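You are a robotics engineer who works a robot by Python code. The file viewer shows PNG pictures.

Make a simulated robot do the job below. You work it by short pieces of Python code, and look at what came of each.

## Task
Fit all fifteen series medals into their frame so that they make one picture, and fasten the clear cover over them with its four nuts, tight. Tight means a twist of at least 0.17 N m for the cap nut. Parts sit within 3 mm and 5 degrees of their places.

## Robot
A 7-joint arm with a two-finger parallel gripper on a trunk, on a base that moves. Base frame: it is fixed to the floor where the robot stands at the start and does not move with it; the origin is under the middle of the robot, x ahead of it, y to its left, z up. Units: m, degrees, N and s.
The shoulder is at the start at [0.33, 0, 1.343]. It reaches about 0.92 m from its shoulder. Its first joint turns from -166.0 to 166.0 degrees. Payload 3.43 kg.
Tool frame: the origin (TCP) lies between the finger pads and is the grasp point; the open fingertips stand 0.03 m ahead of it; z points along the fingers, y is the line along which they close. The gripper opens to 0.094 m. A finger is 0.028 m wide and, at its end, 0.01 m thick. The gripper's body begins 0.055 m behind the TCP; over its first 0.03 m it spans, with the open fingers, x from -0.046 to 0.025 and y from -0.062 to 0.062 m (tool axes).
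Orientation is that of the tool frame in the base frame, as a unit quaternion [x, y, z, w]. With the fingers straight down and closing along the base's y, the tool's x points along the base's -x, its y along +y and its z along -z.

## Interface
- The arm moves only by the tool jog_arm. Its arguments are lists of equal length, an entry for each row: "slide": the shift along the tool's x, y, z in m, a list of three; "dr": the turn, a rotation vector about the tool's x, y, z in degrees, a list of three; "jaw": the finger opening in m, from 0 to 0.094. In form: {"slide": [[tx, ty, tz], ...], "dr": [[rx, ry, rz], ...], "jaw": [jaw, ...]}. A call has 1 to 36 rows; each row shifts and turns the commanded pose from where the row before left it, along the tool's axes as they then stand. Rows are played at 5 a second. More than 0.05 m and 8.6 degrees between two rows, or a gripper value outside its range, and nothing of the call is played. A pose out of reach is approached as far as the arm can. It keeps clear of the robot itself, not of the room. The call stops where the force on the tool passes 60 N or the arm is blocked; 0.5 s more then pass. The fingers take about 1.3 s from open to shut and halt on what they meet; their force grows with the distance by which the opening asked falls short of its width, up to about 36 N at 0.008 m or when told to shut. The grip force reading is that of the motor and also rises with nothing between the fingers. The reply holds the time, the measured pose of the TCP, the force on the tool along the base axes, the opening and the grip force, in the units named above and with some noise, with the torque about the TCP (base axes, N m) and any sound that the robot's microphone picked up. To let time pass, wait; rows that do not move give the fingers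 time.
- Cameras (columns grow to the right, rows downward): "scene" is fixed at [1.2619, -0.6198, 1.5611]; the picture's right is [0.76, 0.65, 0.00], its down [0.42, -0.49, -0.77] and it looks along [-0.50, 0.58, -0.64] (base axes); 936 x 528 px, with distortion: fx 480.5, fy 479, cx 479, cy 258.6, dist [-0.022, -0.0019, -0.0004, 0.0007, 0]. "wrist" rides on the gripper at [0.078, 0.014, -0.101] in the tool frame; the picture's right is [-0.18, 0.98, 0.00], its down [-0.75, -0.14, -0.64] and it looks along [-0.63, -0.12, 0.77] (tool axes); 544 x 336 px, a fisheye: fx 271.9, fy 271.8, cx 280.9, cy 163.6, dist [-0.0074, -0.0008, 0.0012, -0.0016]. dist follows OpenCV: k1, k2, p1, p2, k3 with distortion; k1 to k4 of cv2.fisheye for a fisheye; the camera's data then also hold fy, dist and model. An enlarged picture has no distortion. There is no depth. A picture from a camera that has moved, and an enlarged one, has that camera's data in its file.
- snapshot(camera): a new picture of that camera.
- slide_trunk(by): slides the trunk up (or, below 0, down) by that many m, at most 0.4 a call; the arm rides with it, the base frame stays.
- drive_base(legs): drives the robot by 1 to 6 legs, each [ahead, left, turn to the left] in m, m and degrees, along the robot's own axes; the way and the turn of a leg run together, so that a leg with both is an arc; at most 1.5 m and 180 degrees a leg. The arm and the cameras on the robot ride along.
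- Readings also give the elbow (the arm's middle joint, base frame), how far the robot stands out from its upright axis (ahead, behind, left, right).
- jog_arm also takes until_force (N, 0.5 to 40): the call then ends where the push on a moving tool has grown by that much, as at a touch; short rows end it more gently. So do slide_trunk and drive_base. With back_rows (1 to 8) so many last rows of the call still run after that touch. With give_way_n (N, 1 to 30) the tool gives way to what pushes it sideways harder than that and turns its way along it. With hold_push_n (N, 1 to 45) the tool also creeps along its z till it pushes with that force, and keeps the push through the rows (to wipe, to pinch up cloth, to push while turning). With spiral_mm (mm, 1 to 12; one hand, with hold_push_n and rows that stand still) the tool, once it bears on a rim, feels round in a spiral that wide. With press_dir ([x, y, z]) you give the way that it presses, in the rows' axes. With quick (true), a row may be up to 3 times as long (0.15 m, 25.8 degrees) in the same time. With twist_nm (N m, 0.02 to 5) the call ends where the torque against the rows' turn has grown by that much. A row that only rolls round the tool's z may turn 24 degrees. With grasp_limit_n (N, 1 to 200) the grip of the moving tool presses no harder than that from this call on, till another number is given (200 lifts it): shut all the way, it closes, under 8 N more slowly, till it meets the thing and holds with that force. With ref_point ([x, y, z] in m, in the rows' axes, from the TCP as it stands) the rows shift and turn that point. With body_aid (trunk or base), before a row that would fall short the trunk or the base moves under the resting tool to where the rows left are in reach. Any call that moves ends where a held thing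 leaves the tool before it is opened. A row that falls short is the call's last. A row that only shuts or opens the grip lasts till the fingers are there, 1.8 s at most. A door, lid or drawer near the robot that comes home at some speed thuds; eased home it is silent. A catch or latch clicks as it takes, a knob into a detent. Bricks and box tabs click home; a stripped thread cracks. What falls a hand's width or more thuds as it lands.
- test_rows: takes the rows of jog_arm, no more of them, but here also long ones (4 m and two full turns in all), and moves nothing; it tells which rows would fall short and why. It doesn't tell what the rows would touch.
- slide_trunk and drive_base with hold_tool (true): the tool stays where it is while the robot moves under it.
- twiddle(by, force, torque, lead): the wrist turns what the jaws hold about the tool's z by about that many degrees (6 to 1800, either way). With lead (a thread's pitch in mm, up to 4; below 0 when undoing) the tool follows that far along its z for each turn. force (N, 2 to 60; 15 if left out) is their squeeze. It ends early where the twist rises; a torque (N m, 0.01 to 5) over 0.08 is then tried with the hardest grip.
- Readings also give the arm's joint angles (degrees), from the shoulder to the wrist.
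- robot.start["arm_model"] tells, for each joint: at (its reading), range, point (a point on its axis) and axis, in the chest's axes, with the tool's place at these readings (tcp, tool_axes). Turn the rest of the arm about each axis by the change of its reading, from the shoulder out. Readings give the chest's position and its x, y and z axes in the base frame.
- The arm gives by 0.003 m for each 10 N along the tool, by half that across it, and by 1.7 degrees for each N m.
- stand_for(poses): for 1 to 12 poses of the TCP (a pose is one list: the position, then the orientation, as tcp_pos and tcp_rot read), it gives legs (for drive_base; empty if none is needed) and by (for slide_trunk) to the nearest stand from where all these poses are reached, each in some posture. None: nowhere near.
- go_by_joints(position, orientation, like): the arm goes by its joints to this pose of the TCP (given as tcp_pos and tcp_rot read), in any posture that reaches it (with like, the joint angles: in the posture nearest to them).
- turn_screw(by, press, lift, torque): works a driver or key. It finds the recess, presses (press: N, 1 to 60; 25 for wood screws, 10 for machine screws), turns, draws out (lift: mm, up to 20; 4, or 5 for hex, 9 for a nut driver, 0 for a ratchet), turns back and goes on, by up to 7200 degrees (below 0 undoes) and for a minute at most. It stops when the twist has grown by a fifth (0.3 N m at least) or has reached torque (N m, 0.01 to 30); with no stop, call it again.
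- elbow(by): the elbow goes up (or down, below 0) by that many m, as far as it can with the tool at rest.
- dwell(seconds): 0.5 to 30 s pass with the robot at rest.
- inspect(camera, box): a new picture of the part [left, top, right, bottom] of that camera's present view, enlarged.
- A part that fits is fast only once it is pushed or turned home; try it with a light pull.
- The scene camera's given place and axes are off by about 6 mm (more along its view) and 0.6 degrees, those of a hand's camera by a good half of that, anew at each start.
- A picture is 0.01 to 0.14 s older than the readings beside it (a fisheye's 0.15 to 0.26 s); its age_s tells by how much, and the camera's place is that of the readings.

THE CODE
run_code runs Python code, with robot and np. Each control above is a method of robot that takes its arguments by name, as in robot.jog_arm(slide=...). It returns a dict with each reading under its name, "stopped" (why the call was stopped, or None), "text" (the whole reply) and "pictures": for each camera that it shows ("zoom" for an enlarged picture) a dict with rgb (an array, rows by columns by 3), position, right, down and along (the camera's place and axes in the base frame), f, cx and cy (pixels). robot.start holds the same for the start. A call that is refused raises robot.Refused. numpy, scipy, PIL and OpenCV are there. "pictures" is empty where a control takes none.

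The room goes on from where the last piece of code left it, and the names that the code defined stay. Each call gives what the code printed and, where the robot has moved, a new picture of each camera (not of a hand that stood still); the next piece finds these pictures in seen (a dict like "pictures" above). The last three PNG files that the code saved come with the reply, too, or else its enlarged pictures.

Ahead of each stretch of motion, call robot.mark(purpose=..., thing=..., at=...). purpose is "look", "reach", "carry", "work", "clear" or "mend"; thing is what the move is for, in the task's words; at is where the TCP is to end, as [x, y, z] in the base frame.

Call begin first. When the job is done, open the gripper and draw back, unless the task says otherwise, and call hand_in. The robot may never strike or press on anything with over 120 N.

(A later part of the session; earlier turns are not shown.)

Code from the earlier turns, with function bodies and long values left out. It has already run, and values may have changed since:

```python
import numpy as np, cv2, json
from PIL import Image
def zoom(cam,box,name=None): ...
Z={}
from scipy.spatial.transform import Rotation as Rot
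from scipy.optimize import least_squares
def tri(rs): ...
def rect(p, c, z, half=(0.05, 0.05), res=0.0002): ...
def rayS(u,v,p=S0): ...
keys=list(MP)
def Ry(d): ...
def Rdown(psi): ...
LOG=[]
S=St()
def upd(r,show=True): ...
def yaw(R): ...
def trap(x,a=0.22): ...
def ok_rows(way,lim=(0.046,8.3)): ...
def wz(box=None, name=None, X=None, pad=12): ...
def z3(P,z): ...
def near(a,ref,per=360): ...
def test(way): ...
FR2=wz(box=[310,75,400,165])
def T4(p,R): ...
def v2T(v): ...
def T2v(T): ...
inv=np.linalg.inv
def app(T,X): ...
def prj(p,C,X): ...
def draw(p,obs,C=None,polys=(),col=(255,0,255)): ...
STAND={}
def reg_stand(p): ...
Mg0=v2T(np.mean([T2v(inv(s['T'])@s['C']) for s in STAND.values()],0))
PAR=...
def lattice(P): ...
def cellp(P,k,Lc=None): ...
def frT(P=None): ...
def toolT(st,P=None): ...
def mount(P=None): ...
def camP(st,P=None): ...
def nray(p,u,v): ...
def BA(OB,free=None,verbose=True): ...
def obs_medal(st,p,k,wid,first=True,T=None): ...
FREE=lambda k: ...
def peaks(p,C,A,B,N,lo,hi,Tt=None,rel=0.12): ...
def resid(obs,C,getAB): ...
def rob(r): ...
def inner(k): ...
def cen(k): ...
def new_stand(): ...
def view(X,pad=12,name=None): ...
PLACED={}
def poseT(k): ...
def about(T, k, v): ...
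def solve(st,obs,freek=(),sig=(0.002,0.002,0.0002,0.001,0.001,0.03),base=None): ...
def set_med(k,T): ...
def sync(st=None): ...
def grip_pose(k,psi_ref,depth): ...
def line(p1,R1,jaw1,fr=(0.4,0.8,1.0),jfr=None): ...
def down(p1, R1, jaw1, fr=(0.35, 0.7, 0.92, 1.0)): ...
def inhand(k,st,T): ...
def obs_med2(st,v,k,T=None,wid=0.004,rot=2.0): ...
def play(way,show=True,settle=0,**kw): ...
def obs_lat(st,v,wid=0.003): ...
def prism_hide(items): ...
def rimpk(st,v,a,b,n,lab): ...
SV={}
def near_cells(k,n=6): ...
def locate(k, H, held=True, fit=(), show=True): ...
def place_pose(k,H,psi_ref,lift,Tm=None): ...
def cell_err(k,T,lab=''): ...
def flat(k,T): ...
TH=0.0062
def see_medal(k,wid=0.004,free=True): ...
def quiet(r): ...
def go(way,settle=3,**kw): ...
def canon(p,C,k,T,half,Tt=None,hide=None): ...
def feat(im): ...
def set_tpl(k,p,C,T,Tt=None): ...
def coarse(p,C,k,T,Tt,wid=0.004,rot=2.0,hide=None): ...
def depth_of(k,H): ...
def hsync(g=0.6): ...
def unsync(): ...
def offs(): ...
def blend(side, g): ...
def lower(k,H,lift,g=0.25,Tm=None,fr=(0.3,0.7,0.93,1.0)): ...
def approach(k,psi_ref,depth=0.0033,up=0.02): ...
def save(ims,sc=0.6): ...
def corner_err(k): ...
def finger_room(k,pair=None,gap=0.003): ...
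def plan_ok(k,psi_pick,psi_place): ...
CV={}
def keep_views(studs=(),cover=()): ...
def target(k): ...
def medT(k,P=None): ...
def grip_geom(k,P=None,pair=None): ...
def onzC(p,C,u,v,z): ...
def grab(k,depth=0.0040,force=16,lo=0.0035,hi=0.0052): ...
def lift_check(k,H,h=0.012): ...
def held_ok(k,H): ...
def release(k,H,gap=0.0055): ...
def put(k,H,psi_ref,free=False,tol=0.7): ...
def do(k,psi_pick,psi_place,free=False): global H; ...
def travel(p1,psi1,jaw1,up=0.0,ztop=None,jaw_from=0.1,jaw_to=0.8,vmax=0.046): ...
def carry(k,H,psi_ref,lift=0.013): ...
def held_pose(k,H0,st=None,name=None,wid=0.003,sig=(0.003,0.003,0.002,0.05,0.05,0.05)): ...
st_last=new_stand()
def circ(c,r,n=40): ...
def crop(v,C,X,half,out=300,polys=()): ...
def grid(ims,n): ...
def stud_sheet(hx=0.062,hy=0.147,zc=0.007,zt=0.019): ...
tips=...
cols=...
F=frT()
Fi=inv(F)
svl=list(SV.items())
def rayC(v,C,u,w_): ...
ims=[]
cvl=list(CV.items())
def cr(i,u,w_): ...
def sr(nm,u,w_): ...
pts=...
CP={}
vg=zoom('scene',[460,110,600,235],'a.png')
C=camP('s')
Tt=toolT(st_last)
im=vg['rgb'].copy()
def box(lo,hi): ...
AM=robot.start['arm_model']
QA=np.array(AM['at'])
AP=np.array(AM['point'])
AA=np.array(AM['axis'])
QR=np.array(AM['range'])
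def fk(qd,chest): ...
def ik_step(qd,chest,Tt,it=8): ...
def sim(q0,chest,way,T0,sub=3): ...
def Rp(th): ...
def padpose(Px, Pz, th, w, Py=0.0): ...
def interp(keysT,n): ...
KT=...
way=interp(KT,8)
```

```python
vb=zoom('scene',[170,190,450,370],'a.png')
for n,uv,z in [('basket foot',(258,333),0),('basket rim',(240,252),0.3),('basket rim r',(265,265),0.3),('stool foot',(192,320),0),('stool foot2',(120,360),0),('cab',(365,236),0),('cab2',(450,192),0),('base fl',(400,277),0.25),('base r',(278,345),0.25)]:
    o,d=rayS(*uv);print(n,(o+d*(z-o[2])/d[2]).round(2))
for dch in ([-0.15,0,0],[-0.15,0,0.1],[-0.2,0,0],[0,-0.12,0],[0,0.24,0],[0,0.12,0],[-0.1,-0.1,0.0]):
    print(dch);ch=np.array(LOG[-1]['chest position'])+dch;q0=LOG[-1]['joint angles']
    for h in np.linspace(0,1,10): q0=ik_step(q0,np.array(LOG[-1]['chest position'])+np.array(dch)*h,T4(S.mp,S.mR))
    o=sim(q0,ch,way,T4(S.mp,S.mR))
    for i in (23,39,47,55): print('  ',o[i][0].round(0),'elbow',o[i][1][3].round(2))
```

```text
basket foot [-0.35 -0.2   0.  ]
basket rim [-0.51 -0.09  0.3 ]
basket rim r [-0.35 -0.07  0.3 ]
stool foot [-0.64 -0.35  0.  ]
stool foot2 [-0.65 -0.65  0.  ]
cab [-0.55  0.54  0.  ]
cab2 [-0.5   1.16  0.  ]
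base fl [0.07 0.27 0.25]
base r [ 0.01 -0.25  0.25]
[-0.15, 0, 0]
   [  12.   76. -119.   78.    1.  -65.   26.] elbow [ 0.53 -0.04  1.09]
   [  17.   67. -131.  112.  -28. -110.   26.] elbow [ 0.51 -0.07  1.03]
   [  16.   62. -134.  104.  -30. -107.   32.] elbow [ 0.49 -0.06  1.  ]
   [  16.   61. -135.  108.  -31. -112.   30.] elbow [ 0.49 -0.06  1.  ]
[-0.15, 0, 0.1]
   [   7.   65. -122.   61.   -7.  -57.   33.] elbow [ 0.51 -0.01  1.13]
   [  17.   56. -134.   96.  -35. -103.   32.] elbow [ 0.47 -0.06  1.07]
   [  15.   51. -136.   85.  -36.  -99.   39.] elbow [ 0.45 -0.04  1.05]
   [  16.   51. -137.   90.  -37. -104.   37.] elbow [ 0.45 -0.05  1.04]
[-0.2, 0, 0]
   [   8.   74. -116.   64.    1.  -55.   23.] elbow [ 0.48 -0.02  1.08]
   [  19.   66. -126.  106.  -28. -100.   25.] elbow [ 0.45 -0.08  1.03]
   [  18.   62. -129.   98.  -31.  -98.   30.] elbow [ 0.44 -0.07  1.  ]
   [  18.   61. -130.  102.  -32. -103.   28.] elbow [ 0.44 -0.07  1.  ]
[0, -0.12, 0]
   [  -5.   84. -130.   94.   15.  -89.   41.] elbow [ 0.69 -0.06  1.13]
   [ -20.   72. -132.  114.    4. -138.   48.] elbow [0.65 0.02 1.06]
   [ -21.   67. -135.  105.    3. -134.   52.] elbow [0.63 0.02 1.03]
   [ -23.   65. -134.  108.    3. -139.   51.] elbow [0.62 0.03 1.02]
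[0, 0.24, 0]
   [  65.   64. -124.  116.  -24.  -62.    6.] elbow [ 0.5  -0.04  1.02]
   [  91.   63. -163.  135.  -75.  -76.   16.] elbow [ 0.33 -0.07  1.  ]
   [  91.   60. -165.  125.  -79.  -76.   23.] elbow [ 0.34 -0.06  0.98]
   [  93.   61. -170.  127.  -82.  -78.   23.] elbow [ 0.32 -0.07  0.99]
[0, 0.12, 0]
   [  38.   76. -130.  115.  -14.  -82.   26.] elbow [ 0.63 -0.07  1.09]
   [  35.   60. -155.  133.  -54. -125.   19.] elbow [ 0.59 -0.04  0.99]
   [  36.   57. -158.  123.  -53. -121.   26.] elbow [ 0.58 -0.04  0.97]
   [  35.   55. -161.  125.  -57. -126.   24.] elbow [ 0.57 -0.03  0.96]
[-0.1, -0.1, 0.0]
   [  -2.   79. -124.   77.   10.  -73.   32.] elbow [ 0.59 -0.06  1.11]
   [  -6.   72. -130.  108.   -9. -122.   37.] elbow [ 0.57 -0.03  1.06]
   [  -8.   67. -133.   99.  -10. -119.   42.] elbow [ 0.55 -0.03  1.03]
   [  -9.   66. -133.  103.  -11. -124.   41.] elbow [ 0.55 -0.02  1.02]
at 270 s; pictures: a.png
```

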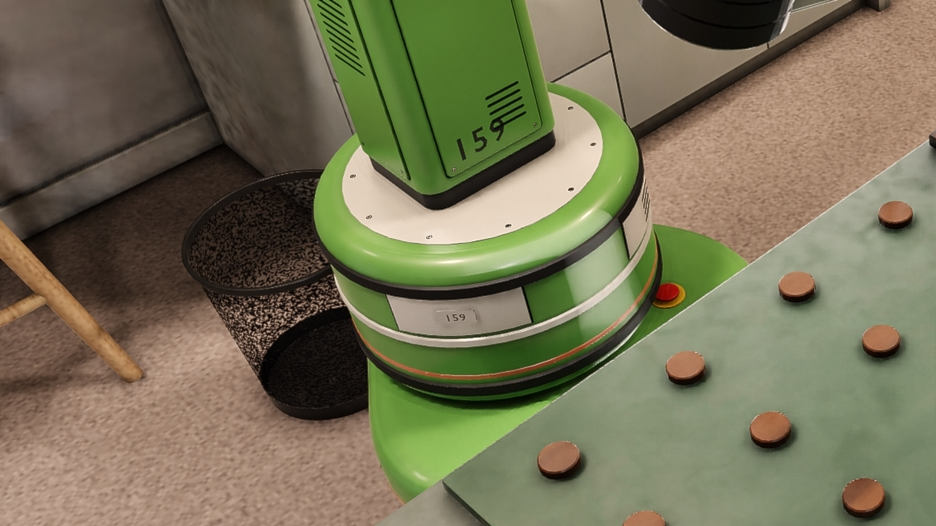

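```python
def nullwalk(qd,chest,Tt,step,n):
    out=[];qd=np.array(qd,float);prev=None
    for i in range(n):
        E,ax,pt=fk(qd,chest);J=np.vstack([np.cross(ax,E[:3,3]-pt).T,ax.T]);nv=np.linalg.svd(J)[2][-1]
        nv*=np.sign(nv@prev) if prev is not None else np.sign(nv[0])*np.sign(step);prev=nv
        qd=ik_step(qd+nv*abs(step),chest,Tt,3);out.append((qd.copy(),fk(qd,chest)[2][3]))
    return out
c0=np.array(LOG[-1]['chest position'])
for dch in ([0,0,0.15],[0,0,0.21],[0,0.1,0.18]):
    ch=c0+dch;q0=LOG[-1]['joint angles'];T0=T4(S.mp+dch,S.mR)
    KT2=[(T0[:3,3],S.mR)]+KT[2:];w2=interp(KT2,8);o=sim(q0,ch,w2,T0);print(dch)
    for i in (15,31,39,47): print('  ',o[i][0].round(0),'elbow',o[i][1][3].round(2))
    for lab,i in(('pick',15),('final',39)):
        for qd,el in nullwalk(o[i][0],ch,T4(*w2[i][:2]),4,30)[5::6]: print('     ',lab,qd.round(0),el.round(2),'margin %.0f'%min((qd-QR[:,0]).min(),(QR[:,1]-qd).min()))
```

```text
[0, 0, 0.15]
   [  10.   66. -137.   84.   -9.  -81.   45.] elbow [ 0.66 -0.03  1.17]
   [   4.   50. -147.  100.  -29. -126.   44.] elbow [0.6  0.   1.09]
   [   3.   45. -148.   88.  -27. -121.   49.] elbow [0.57 0.01 1.07]
   [   2.   43. -148.   91.  -28. -125.   48.] elbow [0.56 0.01 1.06]
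      pick [  17.   55. -126.   82.  -20.  -78.   32.] [ 0.62 -0.05  1.12] margin 21
      pick [  22.   44. -115.   80.  -30.  -72.   20.] [ 0.57 -0.06  1.07] margin 32
      pick [  25.   33. -103.   78.  -41.  -65.    9.] [ 0.52 -0.05  1.03] margin 44
      pick [ 24.  22. -88.  77. -50. -57.   0.] [ 0.47 -0.02  1.01] margin 58
      pick [ 16.  15. -70.  76. -56. -50.  -6.] [0.44 0.   0.99] margin 65
      final [  14.   38. -144.   85.  -43. -114.   40.] [ 0.53 -0.03  1.04] margin 1
      final [  27.   31. -142.   83.  -57. -104.   32.] [ 0.49 -0.05  1.02] margin 5
      final [  43.   24. -143.   82.  -69.  -94.   27.] [ 0.44 -0.07  1.  ] margin 4
      final [  61.   19. -150.   82.  -78.  -85.   25.] [ 0.39 -0.07  0.99] margin -3
      final [  80.   16. -160.   81.  -86.  -78.   24.] [ 0.36 -0.07  0.98] margin -13
[0, 0, 0.21]
   [   6.   59. -138.   71.  -11.  -75.   49.] elbow [ 0.63 -0.01  1.19]
   [   4.   44. -147.   87.  -30. -120.   48.] elbow [0.57 0.   1.12]
   [   1.   38. -147.   73.  -28. -114.   54.] elbow [0.53 0.02 1.1 ]
   [   1.   37. -147.   76.  -29. -118.   53.] elbow [0.53 0.02 1.09]
      pick [  13.   50. -126.   69.  -23.  -72.   38.] [ 0.6  -0.03  1.15] margin 21
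      pick [  18.   40. -113.   66.  -35.  -66.   27.] [ 0.56 -0.04  1.12] margin 34
      pick [ 20.  30. -99.  65. -47. -59.  19.] [ 0.51 -0.03  1.09] margin 48
      pick [ 18.  21. -82.  63. -57. -51.  12.] [ 0.47 -0.01  1.07] margin 61
      pick [  9.  15. -64.  62. -65. -45.   8.] [0.45 0.02 1.06] margin 60
      final [  12.   31. -142.   70.  -44. -107.   46.] [ 0.5  -0.01  1.08] margin 5
      final [  26.   25. -139.   68.  -59.  -98.   40.] [ 0.46 -0.03  1.06] margin 8
      final [  42.   19. -140.   67.  -72.  -89.   36.] [ 0.41 -0.04  1.05] margin 7
      final [  60.   14. -147.   67.  -82.  -82.   35.] [ 0.38 -0.04  1.04] margin -0
      final [  80.   12. -158.   67.  -90.  -77.   35.] [ 0.35 -0.04  1.04] margin -11
[0, 0.1, 0.18]
   [  25.   63. -142.   85.  -21.  -75.   45.] elbow [ 0.63 -0.01  1.18]
   [  29.   48. -160.  100.  -46. -117.   42.] elbow [ 0.56 -0.01  1.1 ]
   [  28.   42. -161.   87.  -45. -113.   49.] elbow [0.53 0.   1.08]
   [  29.   41. -163.   90.  -46. -117.   47.] elbow [0.53 0.   1.08]
      pick [  34.   53. -132.   83.  -31.  -69.   33.] [ 0.58 -0.03  1.14] margin 15
      pick [  42.   42. -122.   82.  -41.  -61.   21.] [ 0.52 -0.03  1.09] margin 25
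      pick [  49.   30. -113.   80.  -49.  -52.    9.] [ 0.47 -0.01  1.05] margin 34
      pick [  56.   17. -103.   79.  -57.  -42.   -2.] [0.42 0.04 1.02] margin 44
      pick [ 57.   6. -90.  79. -62. -32. -12.] [0.38 0.09 1.01] margin 57
      final [  43.   38. -159.   85.  -59. -103.   42.] [ 0.48 -0.03  1.06] margin -12
      final [  59.   33. -160.   84.  -71.  -92.   37.] [ 0.43 -0.04  1.05] margin -13
      final [  77.   29. -163.   84.  -82.  -82.   34.] [ 0.38 -0.04  1.04] margin -16
      final [  95.   27. -168.   83.  -92.  -72.   34.] [ 0.33 -0.04  1.03] margin -21
      final [ 114.   26. -174.   84. -102.  -62.   35.] [ 0.28 -0.02  1.03] margin -27
at 270 s; pictures: none, as the robot has not moved
```

```python
def marg(qd): return min((qd-QR[:,0]).min(),(QR[:,1]-qd).min())
for dch in ([0,0,0],[0,0,0.1],[0,0,0.2],[0,-0.1,0.15],[0,-0.15,0.1],[0.03,-0.15,0.15]):
    ch=c0+dch;q0=LOG[-1]['joint angles'];T0=T4(S.mp+dch,S.mR)
    KT2=[(T0[:3,3],S.mR)]+KT[2:];w2=interp(KT2,8);o=sim(q0,ch,w2,T0);print(dch)
    cand=nullwalk(o[47][0],ch,T4(*w2[47][:2]),4,40)[::2];c2=nullwalk(o[47][0],ch,T4(*w2[47][:2]),-4,110)[::2]
    for cc in (cand,c2):
        b=max(cc,key=lambda x:marg(x[0]));back=sim(b[0],ch,w2[:47][::-1],T4(*w2[47][:2]))
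        print('   final',b[0].round(0),b[1].round(2),'m %.0f'%marg(b[0]),'| pick',back[31][0].round(0),back[31][1][3].round(2),'| min m %.0f'%min(marg(x[0]) for x in back[:40]),'| start',back[-1][1][3].round(2))
```

```text
[0, 0, 0]
   final [  35.   31. -141.  113.  -67. -109.    3.] [ 0.48 -0.08  0.87] m 6 | pick [  26.   43. -100.  102.  -26.  -82.   -5.] [ 0.57 -0.08  0.92] | min m 7 | start [ 0.53 -0.04  0.89]
   final [ -41.   89. -162.  134.   57. -130.  113.] [0.6  0.25 1.16] m -15 | pick [ -25.  111. -178.  113.   26.  -72.   89.] [0.66 0.15 1.3 ] | min m -33 | start [0.62 0.1  1.41]
[0, 0, 0.1]
   final [  27.   33. -144.   96.  -58. -112.   23.] [ 0.5  -0.06  0.97] m 3 | pick [  23.   50. -116.   90.  -25.  -78.   17.] [ 0.59 -0.08  1.05] | min m 3 | start [ 0.57 -0.1   1.03]
   final [ -38.   73. -163.  115.   44. -130.  105.] [0.6  0.22 1.16] m -16 | pick [ -24.   96. -177.  100.   25.  -74.   89.] [0.67 0.16 1.3 ] | min m -32 | start [0.63 0.1  1.5 ]
[0, 0, 0.2]
   final [  25.   26. -143.   75.  -57. -105.   38.] [ 0.46 -0.04  1.05] m 4 | pick [  17.   44. -118.   70.  -31.  -69.   30.] [ 0.57 -0.04  1.12] | min m 4 | start [ 0.57 -0.1   1.13]
   final [  -1.   39. -148.   79.  -26. -120.   54.] [0.54 0.02 1.09] m -5 | pick [   6.   61. -140.   74.   -9.  -77.   50.] [ 0.64 -0.01  1.2 ] | min m -7 | start [ 0.67 -0.14  1.34]
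[0, -0.1, 0.15]
   final [  30.    4. -116.   70.  -86.  -84.   21.] [ 0.35 -0.07  0.98] m 31 | pick [  93.  -35.  -97.   61. -120.  -19.    0.] [0.38 0.11 1.05] | min m 28 | start [0.55 0.14 1.53]
   final [ -42.   65. -154.   90.   35. -123.   85.] [0.56 0.13 1.16] m -8 | pick [ -26.   82. -163.   78.   29.  -73.   73.] [0.65 0.07 1.26] | min m -19 | start [ 0.66 -0.06  1.52]
[0, -0.15, 0.1]
   final [-41.   6. -46.  72. -83. -86.  13.] [ 0.36 -0.09  0.93] m 29 | pick [-32.  26. -33.  61. -55. -60.  -5.] [ 0.48 -0.03  0.98] | min m 30 | start [ 0.45 -0.07  0.96]
   final [ -48.   74. -152.   93.   43. -121.   84.] [0.55 0.12 1.16] m -6 | pick [ -30.   88. -161.   79.   35.  -72.   68.] [0.64 0.05 1.25] | min m -17 | start [ 0.66 -0.12  1.47]
[0.03, -0.15, 0.15]
   final [-55.   7. -37.  62. -82. -89.  22.] [ 0.39 -0.07  0.99] m 26 | pick [-40.  23. -22.  56. -65. -56.   2.] [ 0.48 -0.03  1.02] | min m 26 | start [ 0.47 -0.06  1.  ]
   final [ -54.   66. -152.   84.   46. -118.   86.] [0.54 0.12 1.17] m -5 | pick [ -34.   82. -163.   75.   36.  -73.   72.] [0.65 0.06 1.26] | min m -19 | start [ 0.69 -0.11  1.52]
at 270 s; pictures: none, as the robot has not moved
```

```python
C=camP('s')
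def fitcirc(P):
    A=np.c_[2*P[:,:2],np.ones(len(P))];s=np.linalg.lstsq(A,(P[:,:2]**2).sum(1),rcond=None)[0];return s[:2].round(3),round(np.sqrt(s[2]+s[0]**2+s[1]**2),3)
print('basket bottom',fitcirc(np.array([onzC(vb,C,*uv,0.0) for uv in[(260,378),(318,420),(368,405),(280,408),(330,310),(280,332)]])))
for z in (0.25,0.3,0.35): print('rim',z,fitcirc(np.array([onzC(vb,C,*uv,z) for uv in[(182,245),(255,296),(300,170),(205,285),(322,278),(225,195)]])))
for z in (0.25,0.3,0.35,0.4): print('drum low band',z,fitcirc(np.array([onzC(vb,C,*uv,z) for uv in[(360,350),(410,392),(490,406),(580,378),(640,328),(662,270)]])))
for z in (0.5,0.55,0.6): print('drum top band',z,fitcirc(np.array([onzC(vb,C,*uv,z) for uv in[(322,250),(380,290),(460,300),(550,272),(620,220),(644,165)]])))
for z in (0.25,0.3): print('chassis',z,[onzC(vb,C,*uv,z)[:2].round(2).tolist() for uv in[(368,365),(371,420),(385,475),(665,226),(720,240),(748,263)]])
vb2=zoom('scene',[180,0,420,135],'a.png')
```

```text
basket bottom (array([-0.435, -0.124]), np.float64(0.122))
rim 0.25 (array([-0.458, -0.12 ]), np.float64(0.138))
rim 0.3 (array([-0.392, -0.139]), np.float64(0.133))
rim 0.35 (array([-0.327, -0.158]), np.float64(0.128))
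drum low band 0.25 (array([-0.095,  0.012]), np.float64(0.202))
drum low band 0.3 (array([-0.043, -0.012]), np.float64(0.194))
drum low band 0.35 (array([ 0.009, -0.036]), np.float64(0.186))
drum low band 0.4 (array([ 0.06, -0.06]), np.float64(0.179))
drum top band 0.5 (array([-0.017, -0.023]), np.float64(0.191))
drum top band 0.55 (array([ 0.044, -0.051]), np.float64(0.182))
drum top band 0.6 (array([ 0.104, -0.079]), np.float64(0.173))
chassis 0.25 [[-0.12, -0.19], [-0.04, -0.24], [0.05, -0.27], [-0.04, 0.24], [0.04, 0.27], [0.11, 0.26]]
chassis 0.3 [[-0.07, -0.21], [0.01, -0.25], [0.1, -0.29], [0.01, 0.21], [0.09, 0.24], [0.15, 0.23]]
at 270 s; pictures: a.png
```

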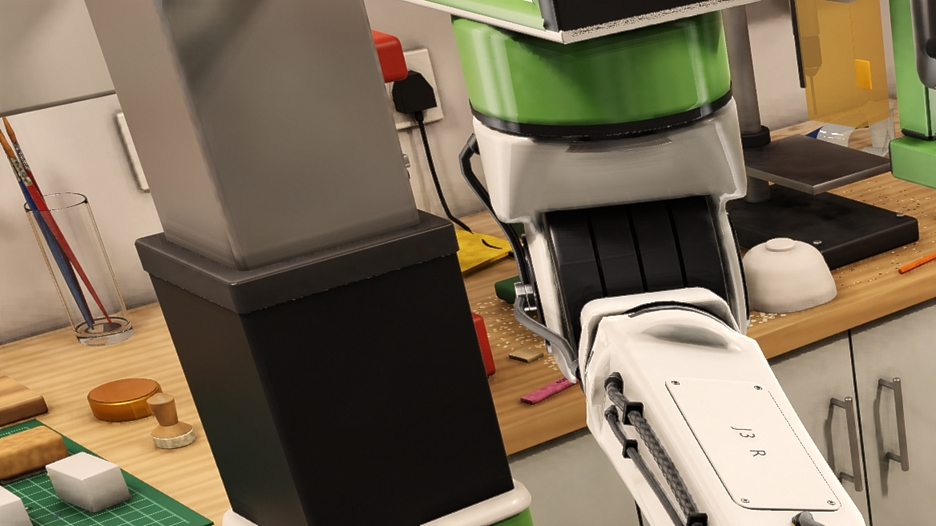

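```python
robot.mark(purpose='clear',thing='medals in the frame',at=(S.p+[0,0,0.15]).tolist())
r=robot.slide_trunk(by=0.15);S.p=S.p+[0,0,0.15];S.raw[2,3]+=0.15;upd(r)
def scene_check():
    C=camP('s');vs=[zoom('scene',[462,195,602,275]),zoom('scene',[488,178,628,258])];res={}
    for k in keys:
        X=app(PLACED[k],z3(inner(k),0));v=max(vs,key=lambda v:-np.abs((prj(v,C,X.mean(0))-[468,263])/[468,263]).max())
        T1=coarse(v,C,k,PLACED[k],None,0.003,2.0);obs=obs_medal('s',v,k,0.0006,False,T1);Xi=z3(inner(k),0)
        def f(x):
            Tm=about(PLACED[k],k,np.array([x[0],x[1],0,0,0,x[2]]));return np.r_[rob(resid(obs,C,lambda ft:app(Tm,Xi[[ft[2],(ft[2]+1)%len(Xi)]]))),x/[0.003,0.003,0.05]]
        x=least_squares(f,np.zeros(3),x_scale=0.001).x;T=about(PLACED[k],k,np.array([x[0],x[1],0,0,0,x[2]]));E=inv(frT())@T;c=np.r_[cen(k),0]
        res[k]=(len(obs),((app(E,c)-c)[:2]*1000).round(1).tolist(),round(float(np.degrees(np.arctan2(E[1,0],E[0,0]))),1))
    return res,vs
res,vs=scene_check();print(res)
vv=zoom('scene',[460,178,616,274]);p_=dict(vv);C=camP('s');p_.update(position=C[:3,3],right=C[:3,0],down=C[:3,1],along=C[:3,2])
Image.fromarray(rect(p_,PAR['fr'][:2],PAR['fr'][2]+TH,(0.1,0.175),0.0004)[::-1,::-1]).save('a.png')
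```

```text
t 272.0 stop None tcp [0.6714 0.1907 1.0325] err mm [-1.2 -0.8 -0.4] deg [-0.41 -0.24 -0.04] F [-0.6, 0.9, -0.1] w 0.05 gf 0.2 q [29.6, 81.2, -106.7, 133.5, 71.9, -84.6, 16.1] elb [0.6635, -0.149, 1.2839] {}
{'3': (4, [-0.2, 0.9], 0.2), '15': (3, [0.2, -0.4], -0.2), '8': (5, [0.4, -0.4], 0.3), '4': (3, [-0.0, -0.3], -0.5), '10': (4, [0.3, -0.4], 0.1), '16': (4, [0.3, 0.0], -0.1), '13': (3, [0.5, -0.1], -0.1), '11': (3, [0.2, 0.6], -0.0), '9': (3, [0.1, -0.4], 0.3), '6': (5, [-0.1, -0.2], -0.0), '14': (1, [0.3, 0.0], -0.1), '17': (4, [-0.1, -0.6], 0.0), '12': (3, [1.1, 0.1], -0.2), '7': (4, [0.3, -0.9], -0.1), '5': (3, [0.7, -0.0], 0.1)}
at 272 s; pictures: scene, wrist, a.png
```

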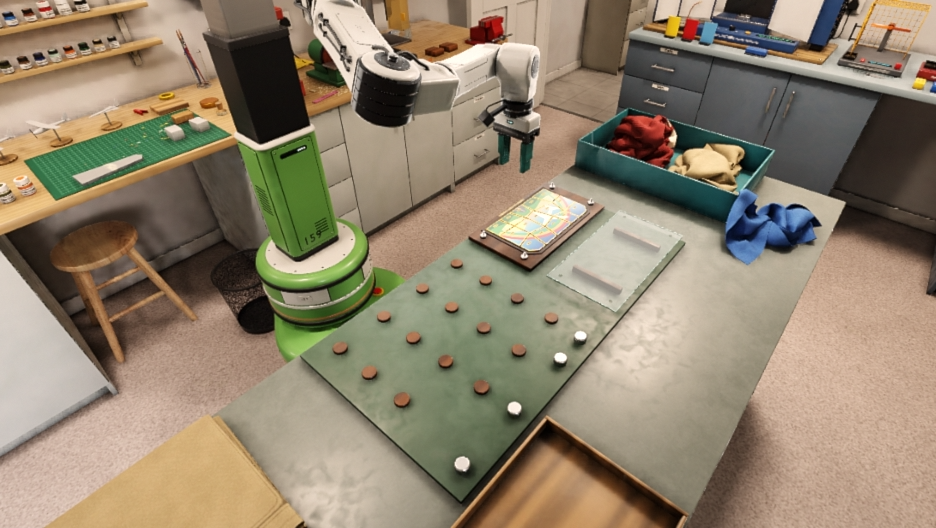

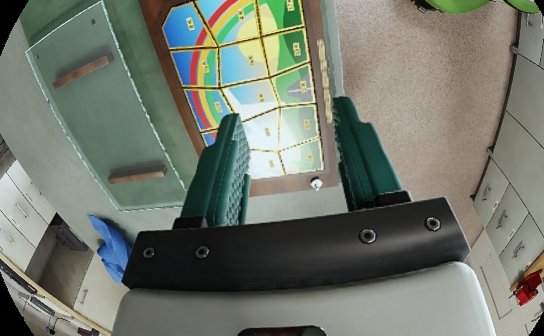

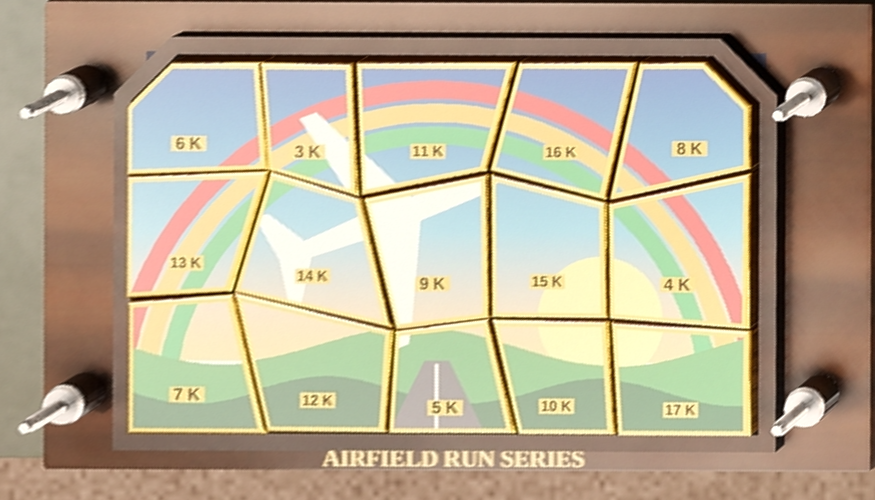

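```python
M=mount()
def ontoolx(v,u,w_,x):
    d=M[:3,:3]@nray(v,u,w_);return M[:3,3]+d*(x-M[0,3])/d[0]
for x in (0.0137,0.0115):
    print([((ontoolx(FR2,(u-816)/1.5,w_/1.5,x)-[0,0.0623/2,0.03])*1000)[1:].round(1).tolist() for u,w_ in[(1102,243),(1155,233),(1215,223),(1250,234),(1280,285),(1350,425),(1458,438),(1500,520),(1560,630),(1630,715)]])
print([((ontoolx(Z['wg'],u,w_,0.0137)-[0,0.0942/2,0.03])*1000)[1:].round(1).tolist() for u,w_ in[(352,158),(368,180),(387,184),(440,250),(455,257),(479,286)]])
robot.mark(purpose='reach',thing='clear cover',at=[0.865,0.238,0.895])
r=robot.drive_base(legs=[[0.02,-0.11,0]]);S.p=S.p+[0.02,-0.11,0];S.raw[:3,3]+=[0.02,-0.11,0];upd(r);print(r['text'])
save([Z['wg']['rgb']],0.5)
```

```text
[[0.9, -0.0], [4.4, 0.1], [8.2, 0.1], [9.9, -2.2], [10.1, -9.3], [9.9, -26.1], [14.8, -29.0], [14.5, -37.1], [14.2, -46.7], [15.0, -53.5]]
[[1.6, 4.2], [5.2, 4.3], [9.1, 4.3], [10.9, 2.0], [11.1, -5.4], [10.8, -22.7], [15.9, -25.7], [15.6, -34.1], [15.4, -44.0], [16.2, -51.0]]
[[9.2, -4.4], [9.0, -25.4], [14.5, -30.5], [14.0, -69.1], [16.2, -72.5], [16.0, -83.1]]
t 273.4 stop None tcp [0.6933 0.0778 1.0332] err mm [ 0.7 -3.7  0.3] deg [-0.32 -0.16 -0.2 ] F [1.3, 0.6, 1.2] w 0.05 gf 0.0 q [29.6, 81.2, -106.6, 133.6, 72.0, -84.6, 16.1] elb [0.6847, -0.2662, 1.2786] {}
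t: 273.4
tcp_pos: [0.6933, 0.0778, 1.0332]
tcp_rot: [-0.706, 0.708, -0.003, -0.001]
force: [1.3, 0.6, 1.2]
wrist_torque: [0.01, -0.01, -0.02]
gripper_width: 0.05
grasp_force: 0.0
joint angles: [29.6, 81.2, -106.6, 133.6, 72.0, -84.6, 16.1]
elbow: [0.6847, -0.2662, 1.2786]
trunk travel left (down, up): [-0.544, 0.066]
robot x, y, heading: [0.0222, -0.1103, -0.4]
stands out: [0.738, 0.45, 0.317, 0.319]
chest position: [0.3506, -0.1115, 1.3474]
chest axes: [[1.0, -0.004, -0.0002], [0.004, 1.0, 0.0001], [0.0002, -0.0001, 1.0]]
at 273 s; pictures: scene, wrist, a.png
```

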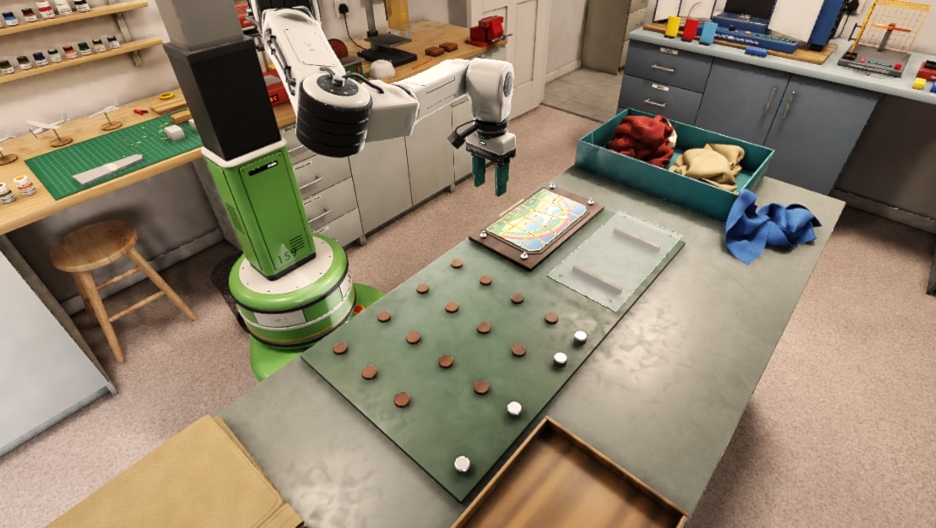

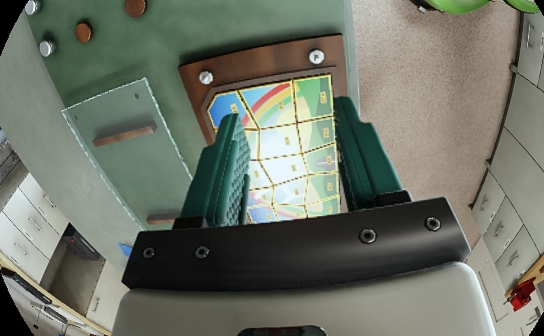

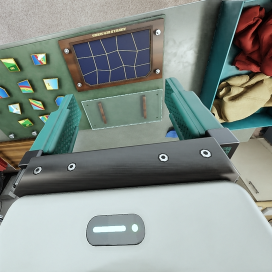

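```python
from scipy.spatial.transform import Slerp
def path(keysP,jaws=None,vmax=0.04,wmax=7.0,nmin=4,ease=3.0):
    # smooth rows from the present pose through the key poses (corners rounded)
    P=[S.p]+[np.asarray(k[0],float) for k in keysP];Rs=[S.R]+[k[1] for k in keysP];J=[S.jaw]+(list(jaws) if jaws is not None else [S.jaw]*len(keysP))
    seg=[max(np.linalg.norm(P[i+1]-P[i])/vmax,np.degrees(Rot.from_matrix(Rs[i].T@Rs[i+1]).magnitude())/wmax,0.6) for i in range(len(keysP))]
    t=np.r_[0,np.cumsum(seg)];sl=Slerp(t,Rot.from_matrix(Rs));P=np.array(P)
    for n in range(max(nmin,int(t[-1])),120):
        u=np.array([float(trap(i/n,min(0.4,ease/n))) for i in range(1,n+1)])*t[-1];u[-1]=t[-1]
        way=[(np.array([np.interp(x,t,P[:,a]) for a in range(3)]),sl(min(x,t[-1])).as_matrix(),float(np.interp(x,t,J))) for x in u]
        if ok_rows(way,(vmax*1.02,wmax*1.02)): return way
Mgv=Mg0@v2T(PAR['Mg'])
def read_pose():
    st=new_stand();return toolT(st)
T=read_pose();S.p=T[:3,3].copy();S.R=T[:3,:3].copy();S.raw=T4(S.p,S.R);S.jaw=0.05
pA,RA=padpose(0.126,0.016,22,0.094);print(pA)
way=path([(pA+[-0.012,-0.01,0.03],Rp(27)),(pA,RA)],[0.094,0.094]);print(len(way),test(way))
o=sim(LOG[-1]['joint angles'],np.array(LOG[-1]['chest position']),way,T4(S.p,S.R));print(o[-1][0].round(0),o[-1][1][3].round(2))
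go(way,settle=4);print(S.r['joint angles'],S.r['elbow'],S.mp-pA)
zoom('scene',[490,140,660,300],'a.png');
```

```text
[0.84020769 0.23830186 0.91642434]
13 every row is in reach
[  -8.   68. -133.   83.    5.  -89.   45.] [ 0.68 -0.04  1.18]
t 276.9 stop None F [-0.1, -0.04, 0.03] w 0.0941 gf 0.0 q7 41.0 q6 -88.3 elbz 1.1647 []
[-6.1, 63.7, -128.5, 81.3, 0.5, -88.3, 41.0] [0.6667, -0.0495, 1.1647] [ 0.00019231  0.00029814 -0.00212434]
at 277 s; pictures: scene, wrist, a.png
```

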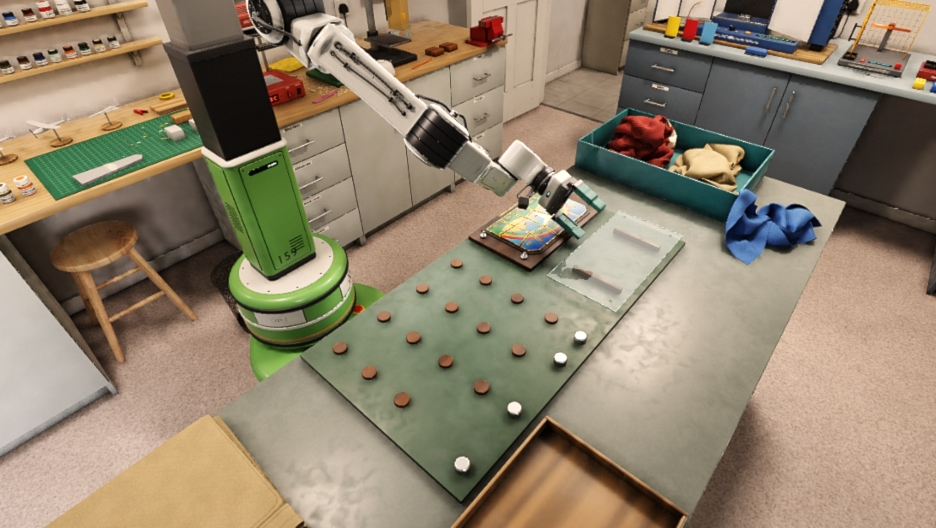

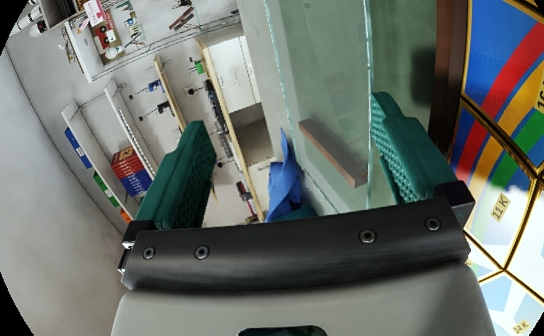

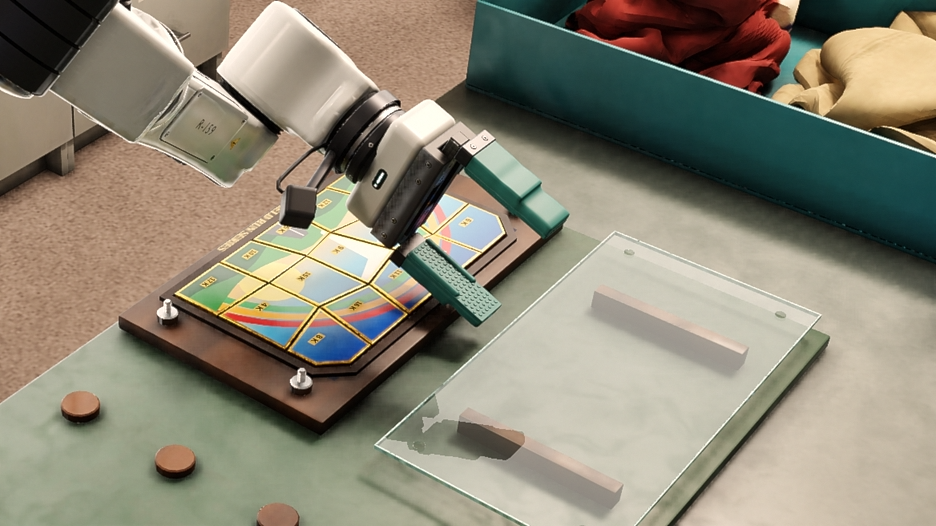

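```python
def loc_frame(ks,boxes=None,wid=0.004):
    st=new_stand();VW={}
    for kk in ks:
        v=view(app(PLACED[kk],z3(inner(kk),0)),pad=8)
        if v is not None: VW[kk]=v
    for it in range(2):
        obs=[]
        for kk,v in VW.items(): obs+=obs_med2(st,v,kk,wid=wid if it==0 else 0.001,rot=1.0)[0]
        r,Ts=solve(st,obs,list(VW),(0.0002,0.0002,0.0001,0.001,0.001,0.003))
    a=np.abs(r).max(1);print('  obs',len(obs),'med %.2f'%np.median(a),'out',[(o[1],round(float(x),1)) for o,x in zip(obs,a) if x>3],'est-read',(PAR['s%d'%st]*1000).round(1))
    return VW,obs
def pad_state(st=None):
    st=st or new_stand();E=inv(frT())@toolT(st);w=STAND[st]['w'];P=app(E,[0,w/2,0.03]);th=np.degrees(np.arcsin(-E[2,2]))
    print('  pad tip',(P*1000).round(1),'pitch %.2f roll %.2f yaw %.2f'%(th,np.degrees(np.arcsin(E[2,0])),np.degrees(np.arctan2(E[1,2],E[0,2]))),'| under edge by %.1f'%(1.2-(P[2]+(P[0]-0.1384)*np.tan(np.radians(th)))*1000));return P,th
def ov(v,C,lines,col=(255,0,255)):
    im=v['rgb'].copy()
    for a,b in lines:
        X=np.linspace(a,b,30);X=X[(X-C[:3,3])@C[:3,2]>0.02];uv=prj(v,C,X);uv=uv[(abs(uv)<3000).all(1)]
        if len(uv)>1: cv2.polylines(im,[np.round(uv*16).astype(np.int32)],False,col,1,cv2.LINE_AA,4)
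    return im
F=frT();LN=[app(F,[[0.1384,-0.167,z],[0.1384,0.167,z]]) for z in(0.0012,0.0042)]+[app(F,[[0.0833,-0.1,0.0036],[0.0833,0.1,0.0036]]),app(F,[[0.0945,-0.16,0],[0.0945,0.16,0]])]
pad_state();VW,obs=loc_frame(['16','11','9','14']);pad_state();st=new_stand()
v=wz(box=[330,30,490,190]);v2=wz(box=[340,130,430,220])
save([ov(v,camP(st),LN),ov(v2,camP(st),LN),draw(VW['11'],[o[2] for o in obs if o[1][1]=='11'])],0.9)
```

```text
pad tip [125.4   0.4  13.1] pitch 22.15 roll 0.13 yaw -0.23 | under edge by -6.6
  obs 10 med 0.64 out [(('M', '11', 0), 7.7)] est-read [-0.6  0.1 -0.5 -0.5  0.7  1.8]
  pad tip [125.6   0.8  13.9] pitch 22.15 roll 0.11 yaw -0.25 | under edge by -7.5
at 277 s; pictures: a.png
```

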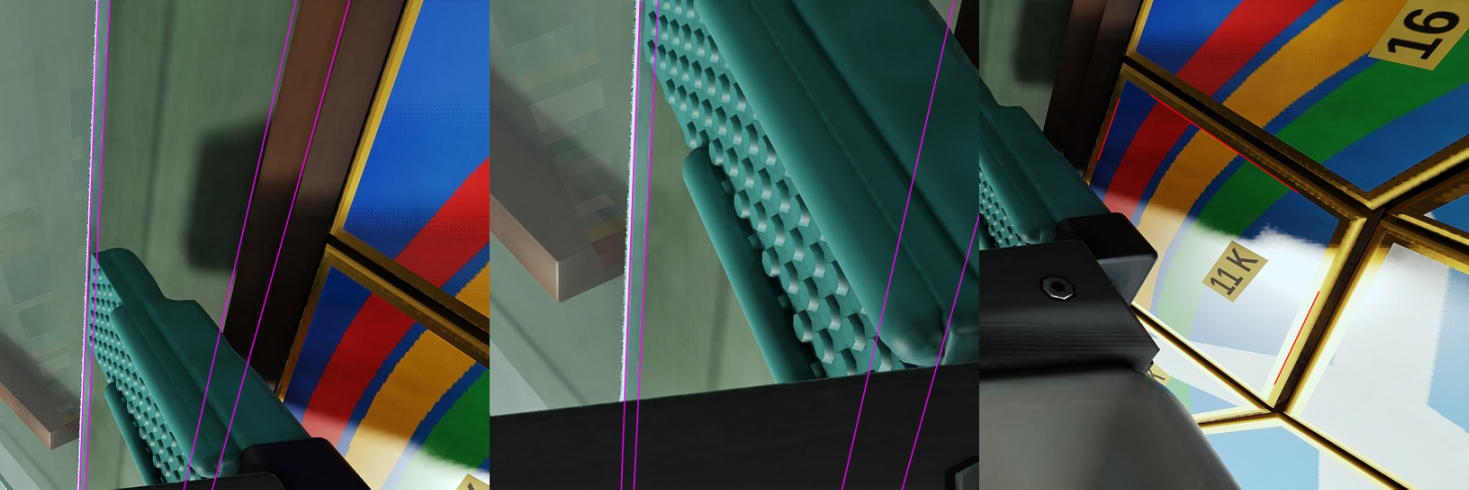

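```python
def fsync(g=0.8):
    T=toolT(new_stand());S.p=S.p+g*(T[:3,3]-S.p)
fsync(0.8)
pB,RB=padpose(0.1335,0.002,22,0.094)
r=play(line(pB,RB,0.094,(0.25,0.6,0.88,1.0)),show=False,settle=3,until_force=4);quiet(r)
VW,obs=loc_frame(['16','11','9','14'],wid=0.003);pad_state();st=new_stand()
v=wz(box=[330,30,490,190]);vs_=zoom('scene',[520,195,640,263])
save([ov(v,camP(st),LN)[:526],vs_['rgb']],0.8)
```

```text
t 278.5 stop None F [0.08, 0.49, -0.16] w 0.0941 gf 0.0 q7 39.4 q6 -86.0 elbz 1.1504 []
  obs 7 med 0.40 out [] est-read [ 0.4  0.8  0.  -0.3  0.2  0.2]
  pad tip [134.   -1.9   3.6] pitch 22.16 roll 0.07 yaw -0.19 | under edge by -0.6
at 279 s; pictures: scene, wrist, a.png
```

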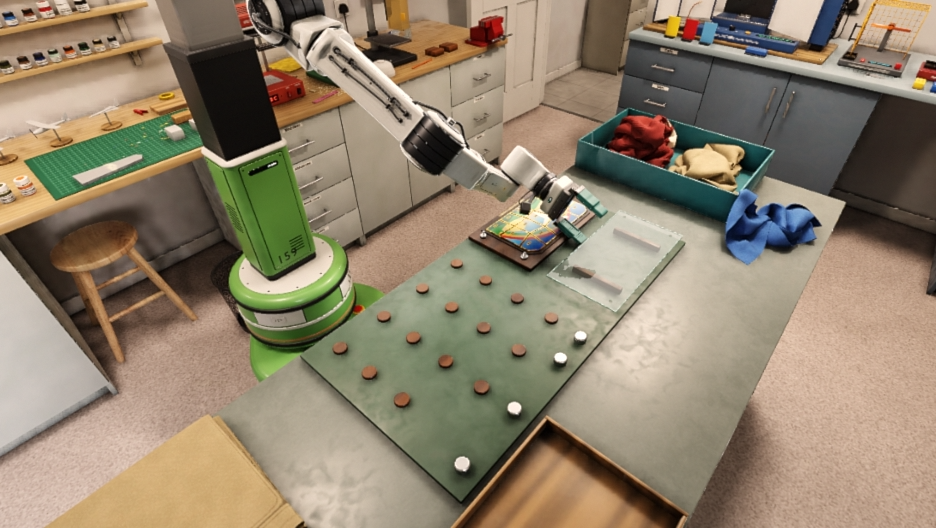

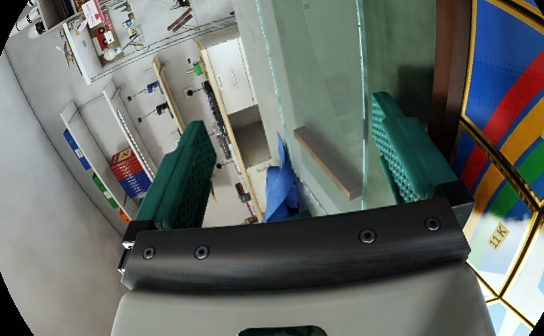

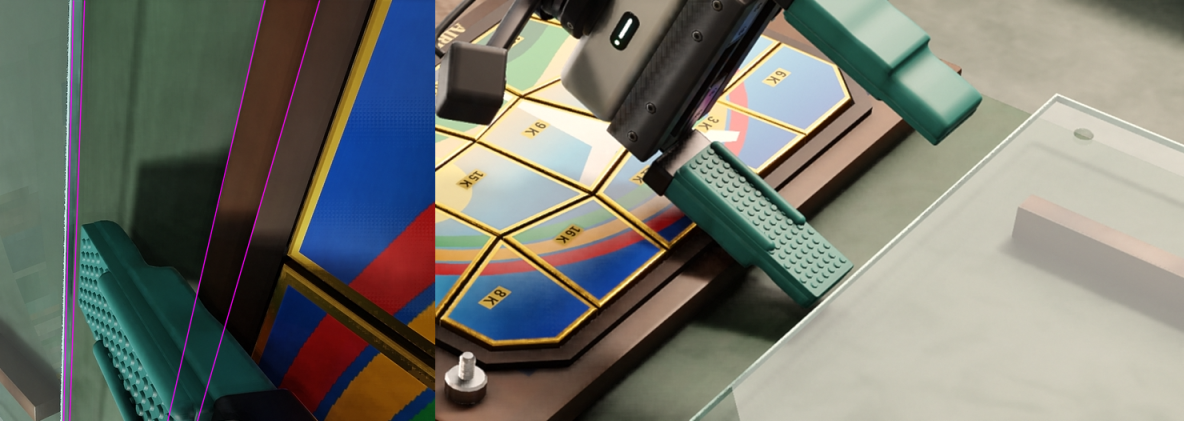

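```python
fsync(0.85);tn=np.tan(np.radians(22))
way=[(*padpose(X,0.0001-(X-0.1384)*tn,22,0.094,Py=-0.0005),0.094) for X in (0.1345,0.137,0.1415,0.1465,0.151,0.1537)]
r=play(way,show=False,settle=3,until_force=4);quiet(r)
VW,obs=loc_frame(['16','11','9','14'],wid=0.003);pad_state();st=new_stand()
v=wz(box=[330,30,490,190]);vs_=zoom('scene',[520,195,640,263])
save([ov(v,camP(st),LN)[:526],ov(vs_,camP('s'),LN[1:2])],0.8)
```

```text
t: 280.4
tcp_pos: [0.864, 0.2375, 0.8967]
tcp_rot: [-0.585, 0.588, -0.396, 0.393]
force: [-0.1, -0.2, 2.1]
wrist_torque: [0.02, -0.01, -0.01]
gripper_width: 0.0939
grasp_force: 0.1
joint angles: [-6.2, 60.9, -126.5, 73.9, -2.0, -82.6, 39.6]
elbow: [0.6577, -0.0521, 1.1502]
joints allow a turn about the tool's z of: [160.0, -230.0]
trunk travel left (down, up): [-0.544, 0.066]
robot x, y, heading: [0.0222, -0.1102, -0.4]
stands out: [0.892, 0.45, 0.402, 0.319]
chest position: [0.3501, -0.111, 1.3482]
chest axes: [[1.0, -0.0039, -0.0002], [0.0039, 1.0, -0.0001], [0.0002, 0.0001, 1.0]]
stopped in row 7: the force on the tool changed by as much as was asked; the commanded pose now lies on the row's line, as far along as the tool got
t 280.4 stop stopped in row 7: the force on the tool changed by as much as was asked; the commanded pose now lies on the row's line, as far along as the tool got F [-0.1, -0.2, 2.1] w 0.0939 gf 0.1 q7 39.6 q6 -82.6 elbz 1.1502 []
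  obs 2 med 0.40 out [] est-read [-0.2  0.6  0.2  0.2  0.2  0.5]
  pad tip [149.7  -0.6  -4.3] pitch 22.13 roll 0.05 yaw -0.20 | under edge by 0.9
at 280 s; pictures: scene, wrist, a.png
```

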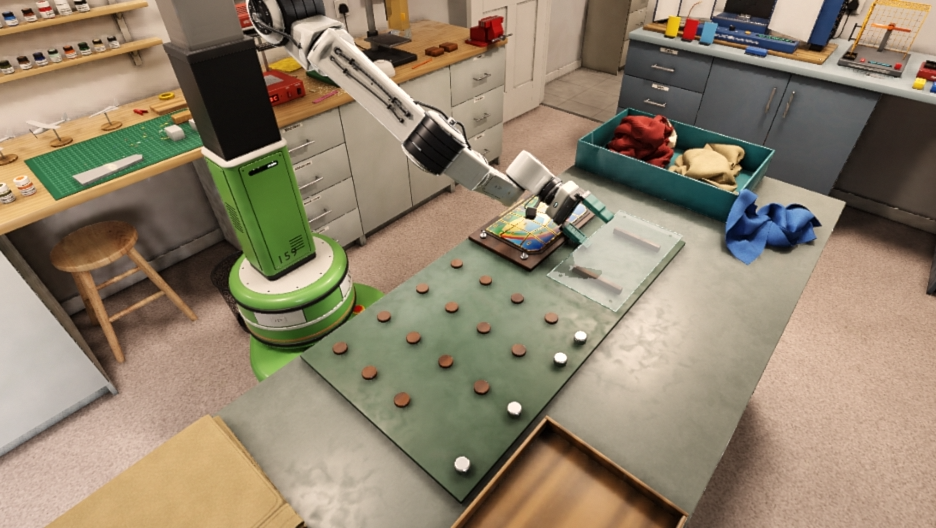

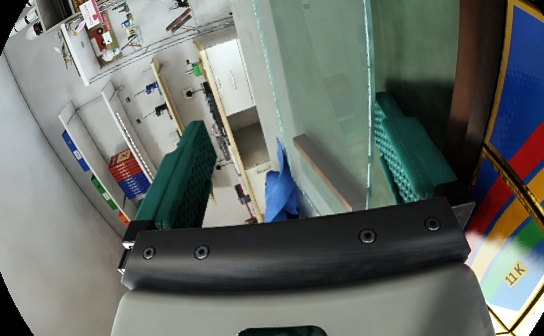

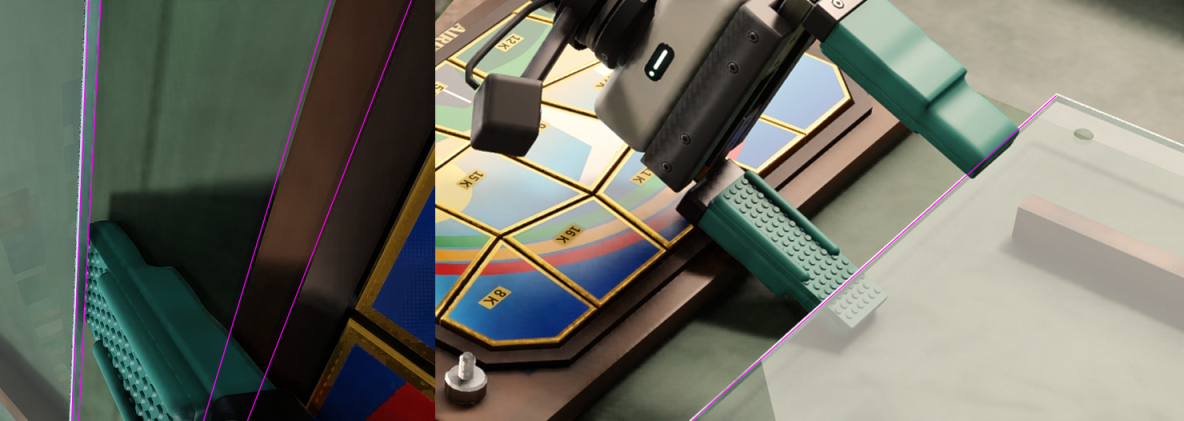

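```python
T=toolT(new_stand());S.p=T[:3,3].copy();S.R=T[:3,:3].copy();S.raw=T4(S.p,S.R);S.jaw=0.094
way=[(*padpose(X,Zp,th,0.094,Py=-0.0006),0.094) for X,Zp,th in ((0.1502,-0.004,21.5),(0.1515,-0.0039,20.7),(0.1530,-0.0039,20.3))]
r=play(way,show=False,settle=3,until_force=5);quiet(r)
pad_state();st=new_stand()
vs_=zoom('scene',[520,205,640,273]);C=camP('s');Tt=toolT(st)
tipl=[app(Tt,[[-0.014,0.047,0.03],[0.014,0.047,0.03]]),app(Tt,[[0.014,0.047,0.03],[0.014,0.047,0.0]])]
im=ov(vs_,C,LN[1:2]+tipl);Image.fromarray(cv2.resize(im[150:420,330:700],None,fx=2,fy=2,interpolation=cv2.INTER_CUBIC)).save('a.png')
```

```text
t 281.8 stop None F [-2.49, -1.02, 2.51] w 0.0939 gf 0.0 q7 40.2 q6 -83.0 elbz 1.1463 []
  pad tip [ 1.521e+02 -1.000e-01 -3.400e+00] pitch 20.70 roll 0.16 yaw -0.15 | under edge by -0.6
at 282 s; pictures: scene, wrist, a.png
```

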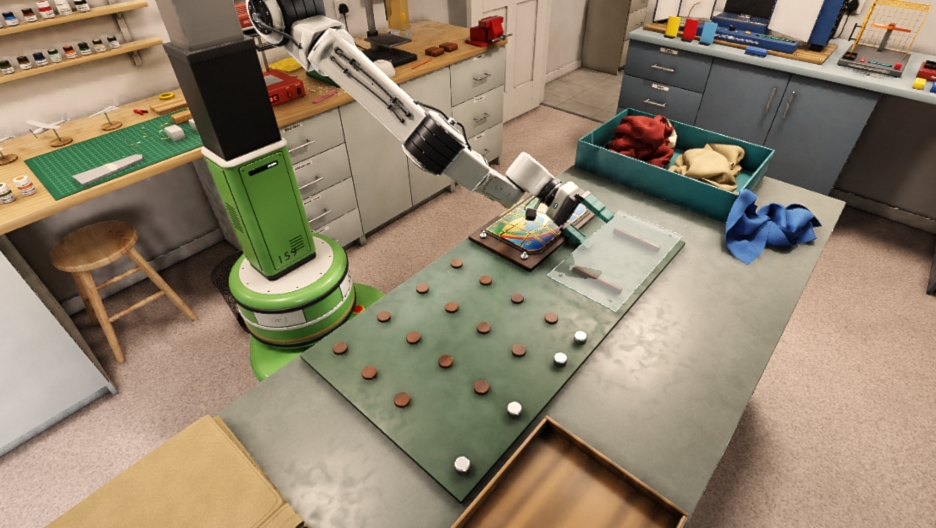

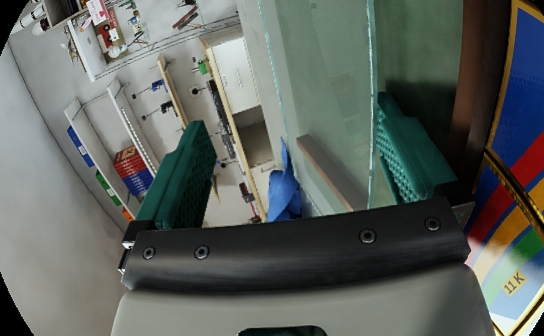

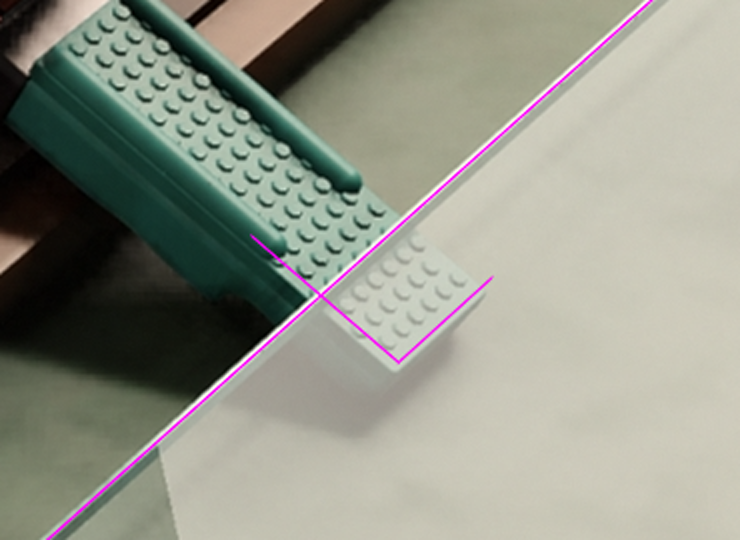

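```python
robot.mark(purpose='reach',thing='clear cover',at=(S.p+[0,0,0.002]).tolist())
p0=S.p.copy();way=[]
js=[0.088,0.078,0.067,0.056,0.045,0.034,0.024,0.015,0.008,0.0]
for i,j in enumerate(js):
    h=(i+1)/len(js);way.append((p0+np.array([0,0,0.002])*min(1,h*3),Rp(20.3-1.6*h),j))
r=play(way,show=False,settle=5,grasp_limit_n=200);quiet(r);print(r['wrist_torque'])
pad_state();st=new_stand()
vs_=zoom('scene',[525,185,705,315]);v=wz(box=[215,50,375,210])
save([v['rgb'][:526],vs_['rgb']],0.9)
```

```text
t 285.2 stop None F [-0.05, 0.17, -0.09] w 0.0023 gf 36.6 q7 41.0 q6 -83.8 elbz 1.1443 []
[0.0, 0.15, 0.05]
  pad tip [169.1   0.2  42.1] pitch 18.93 roll -0.09 yaw -0.02 | under edge by -51.4
at 285 s; pictures: scene, wrist, a.png
```

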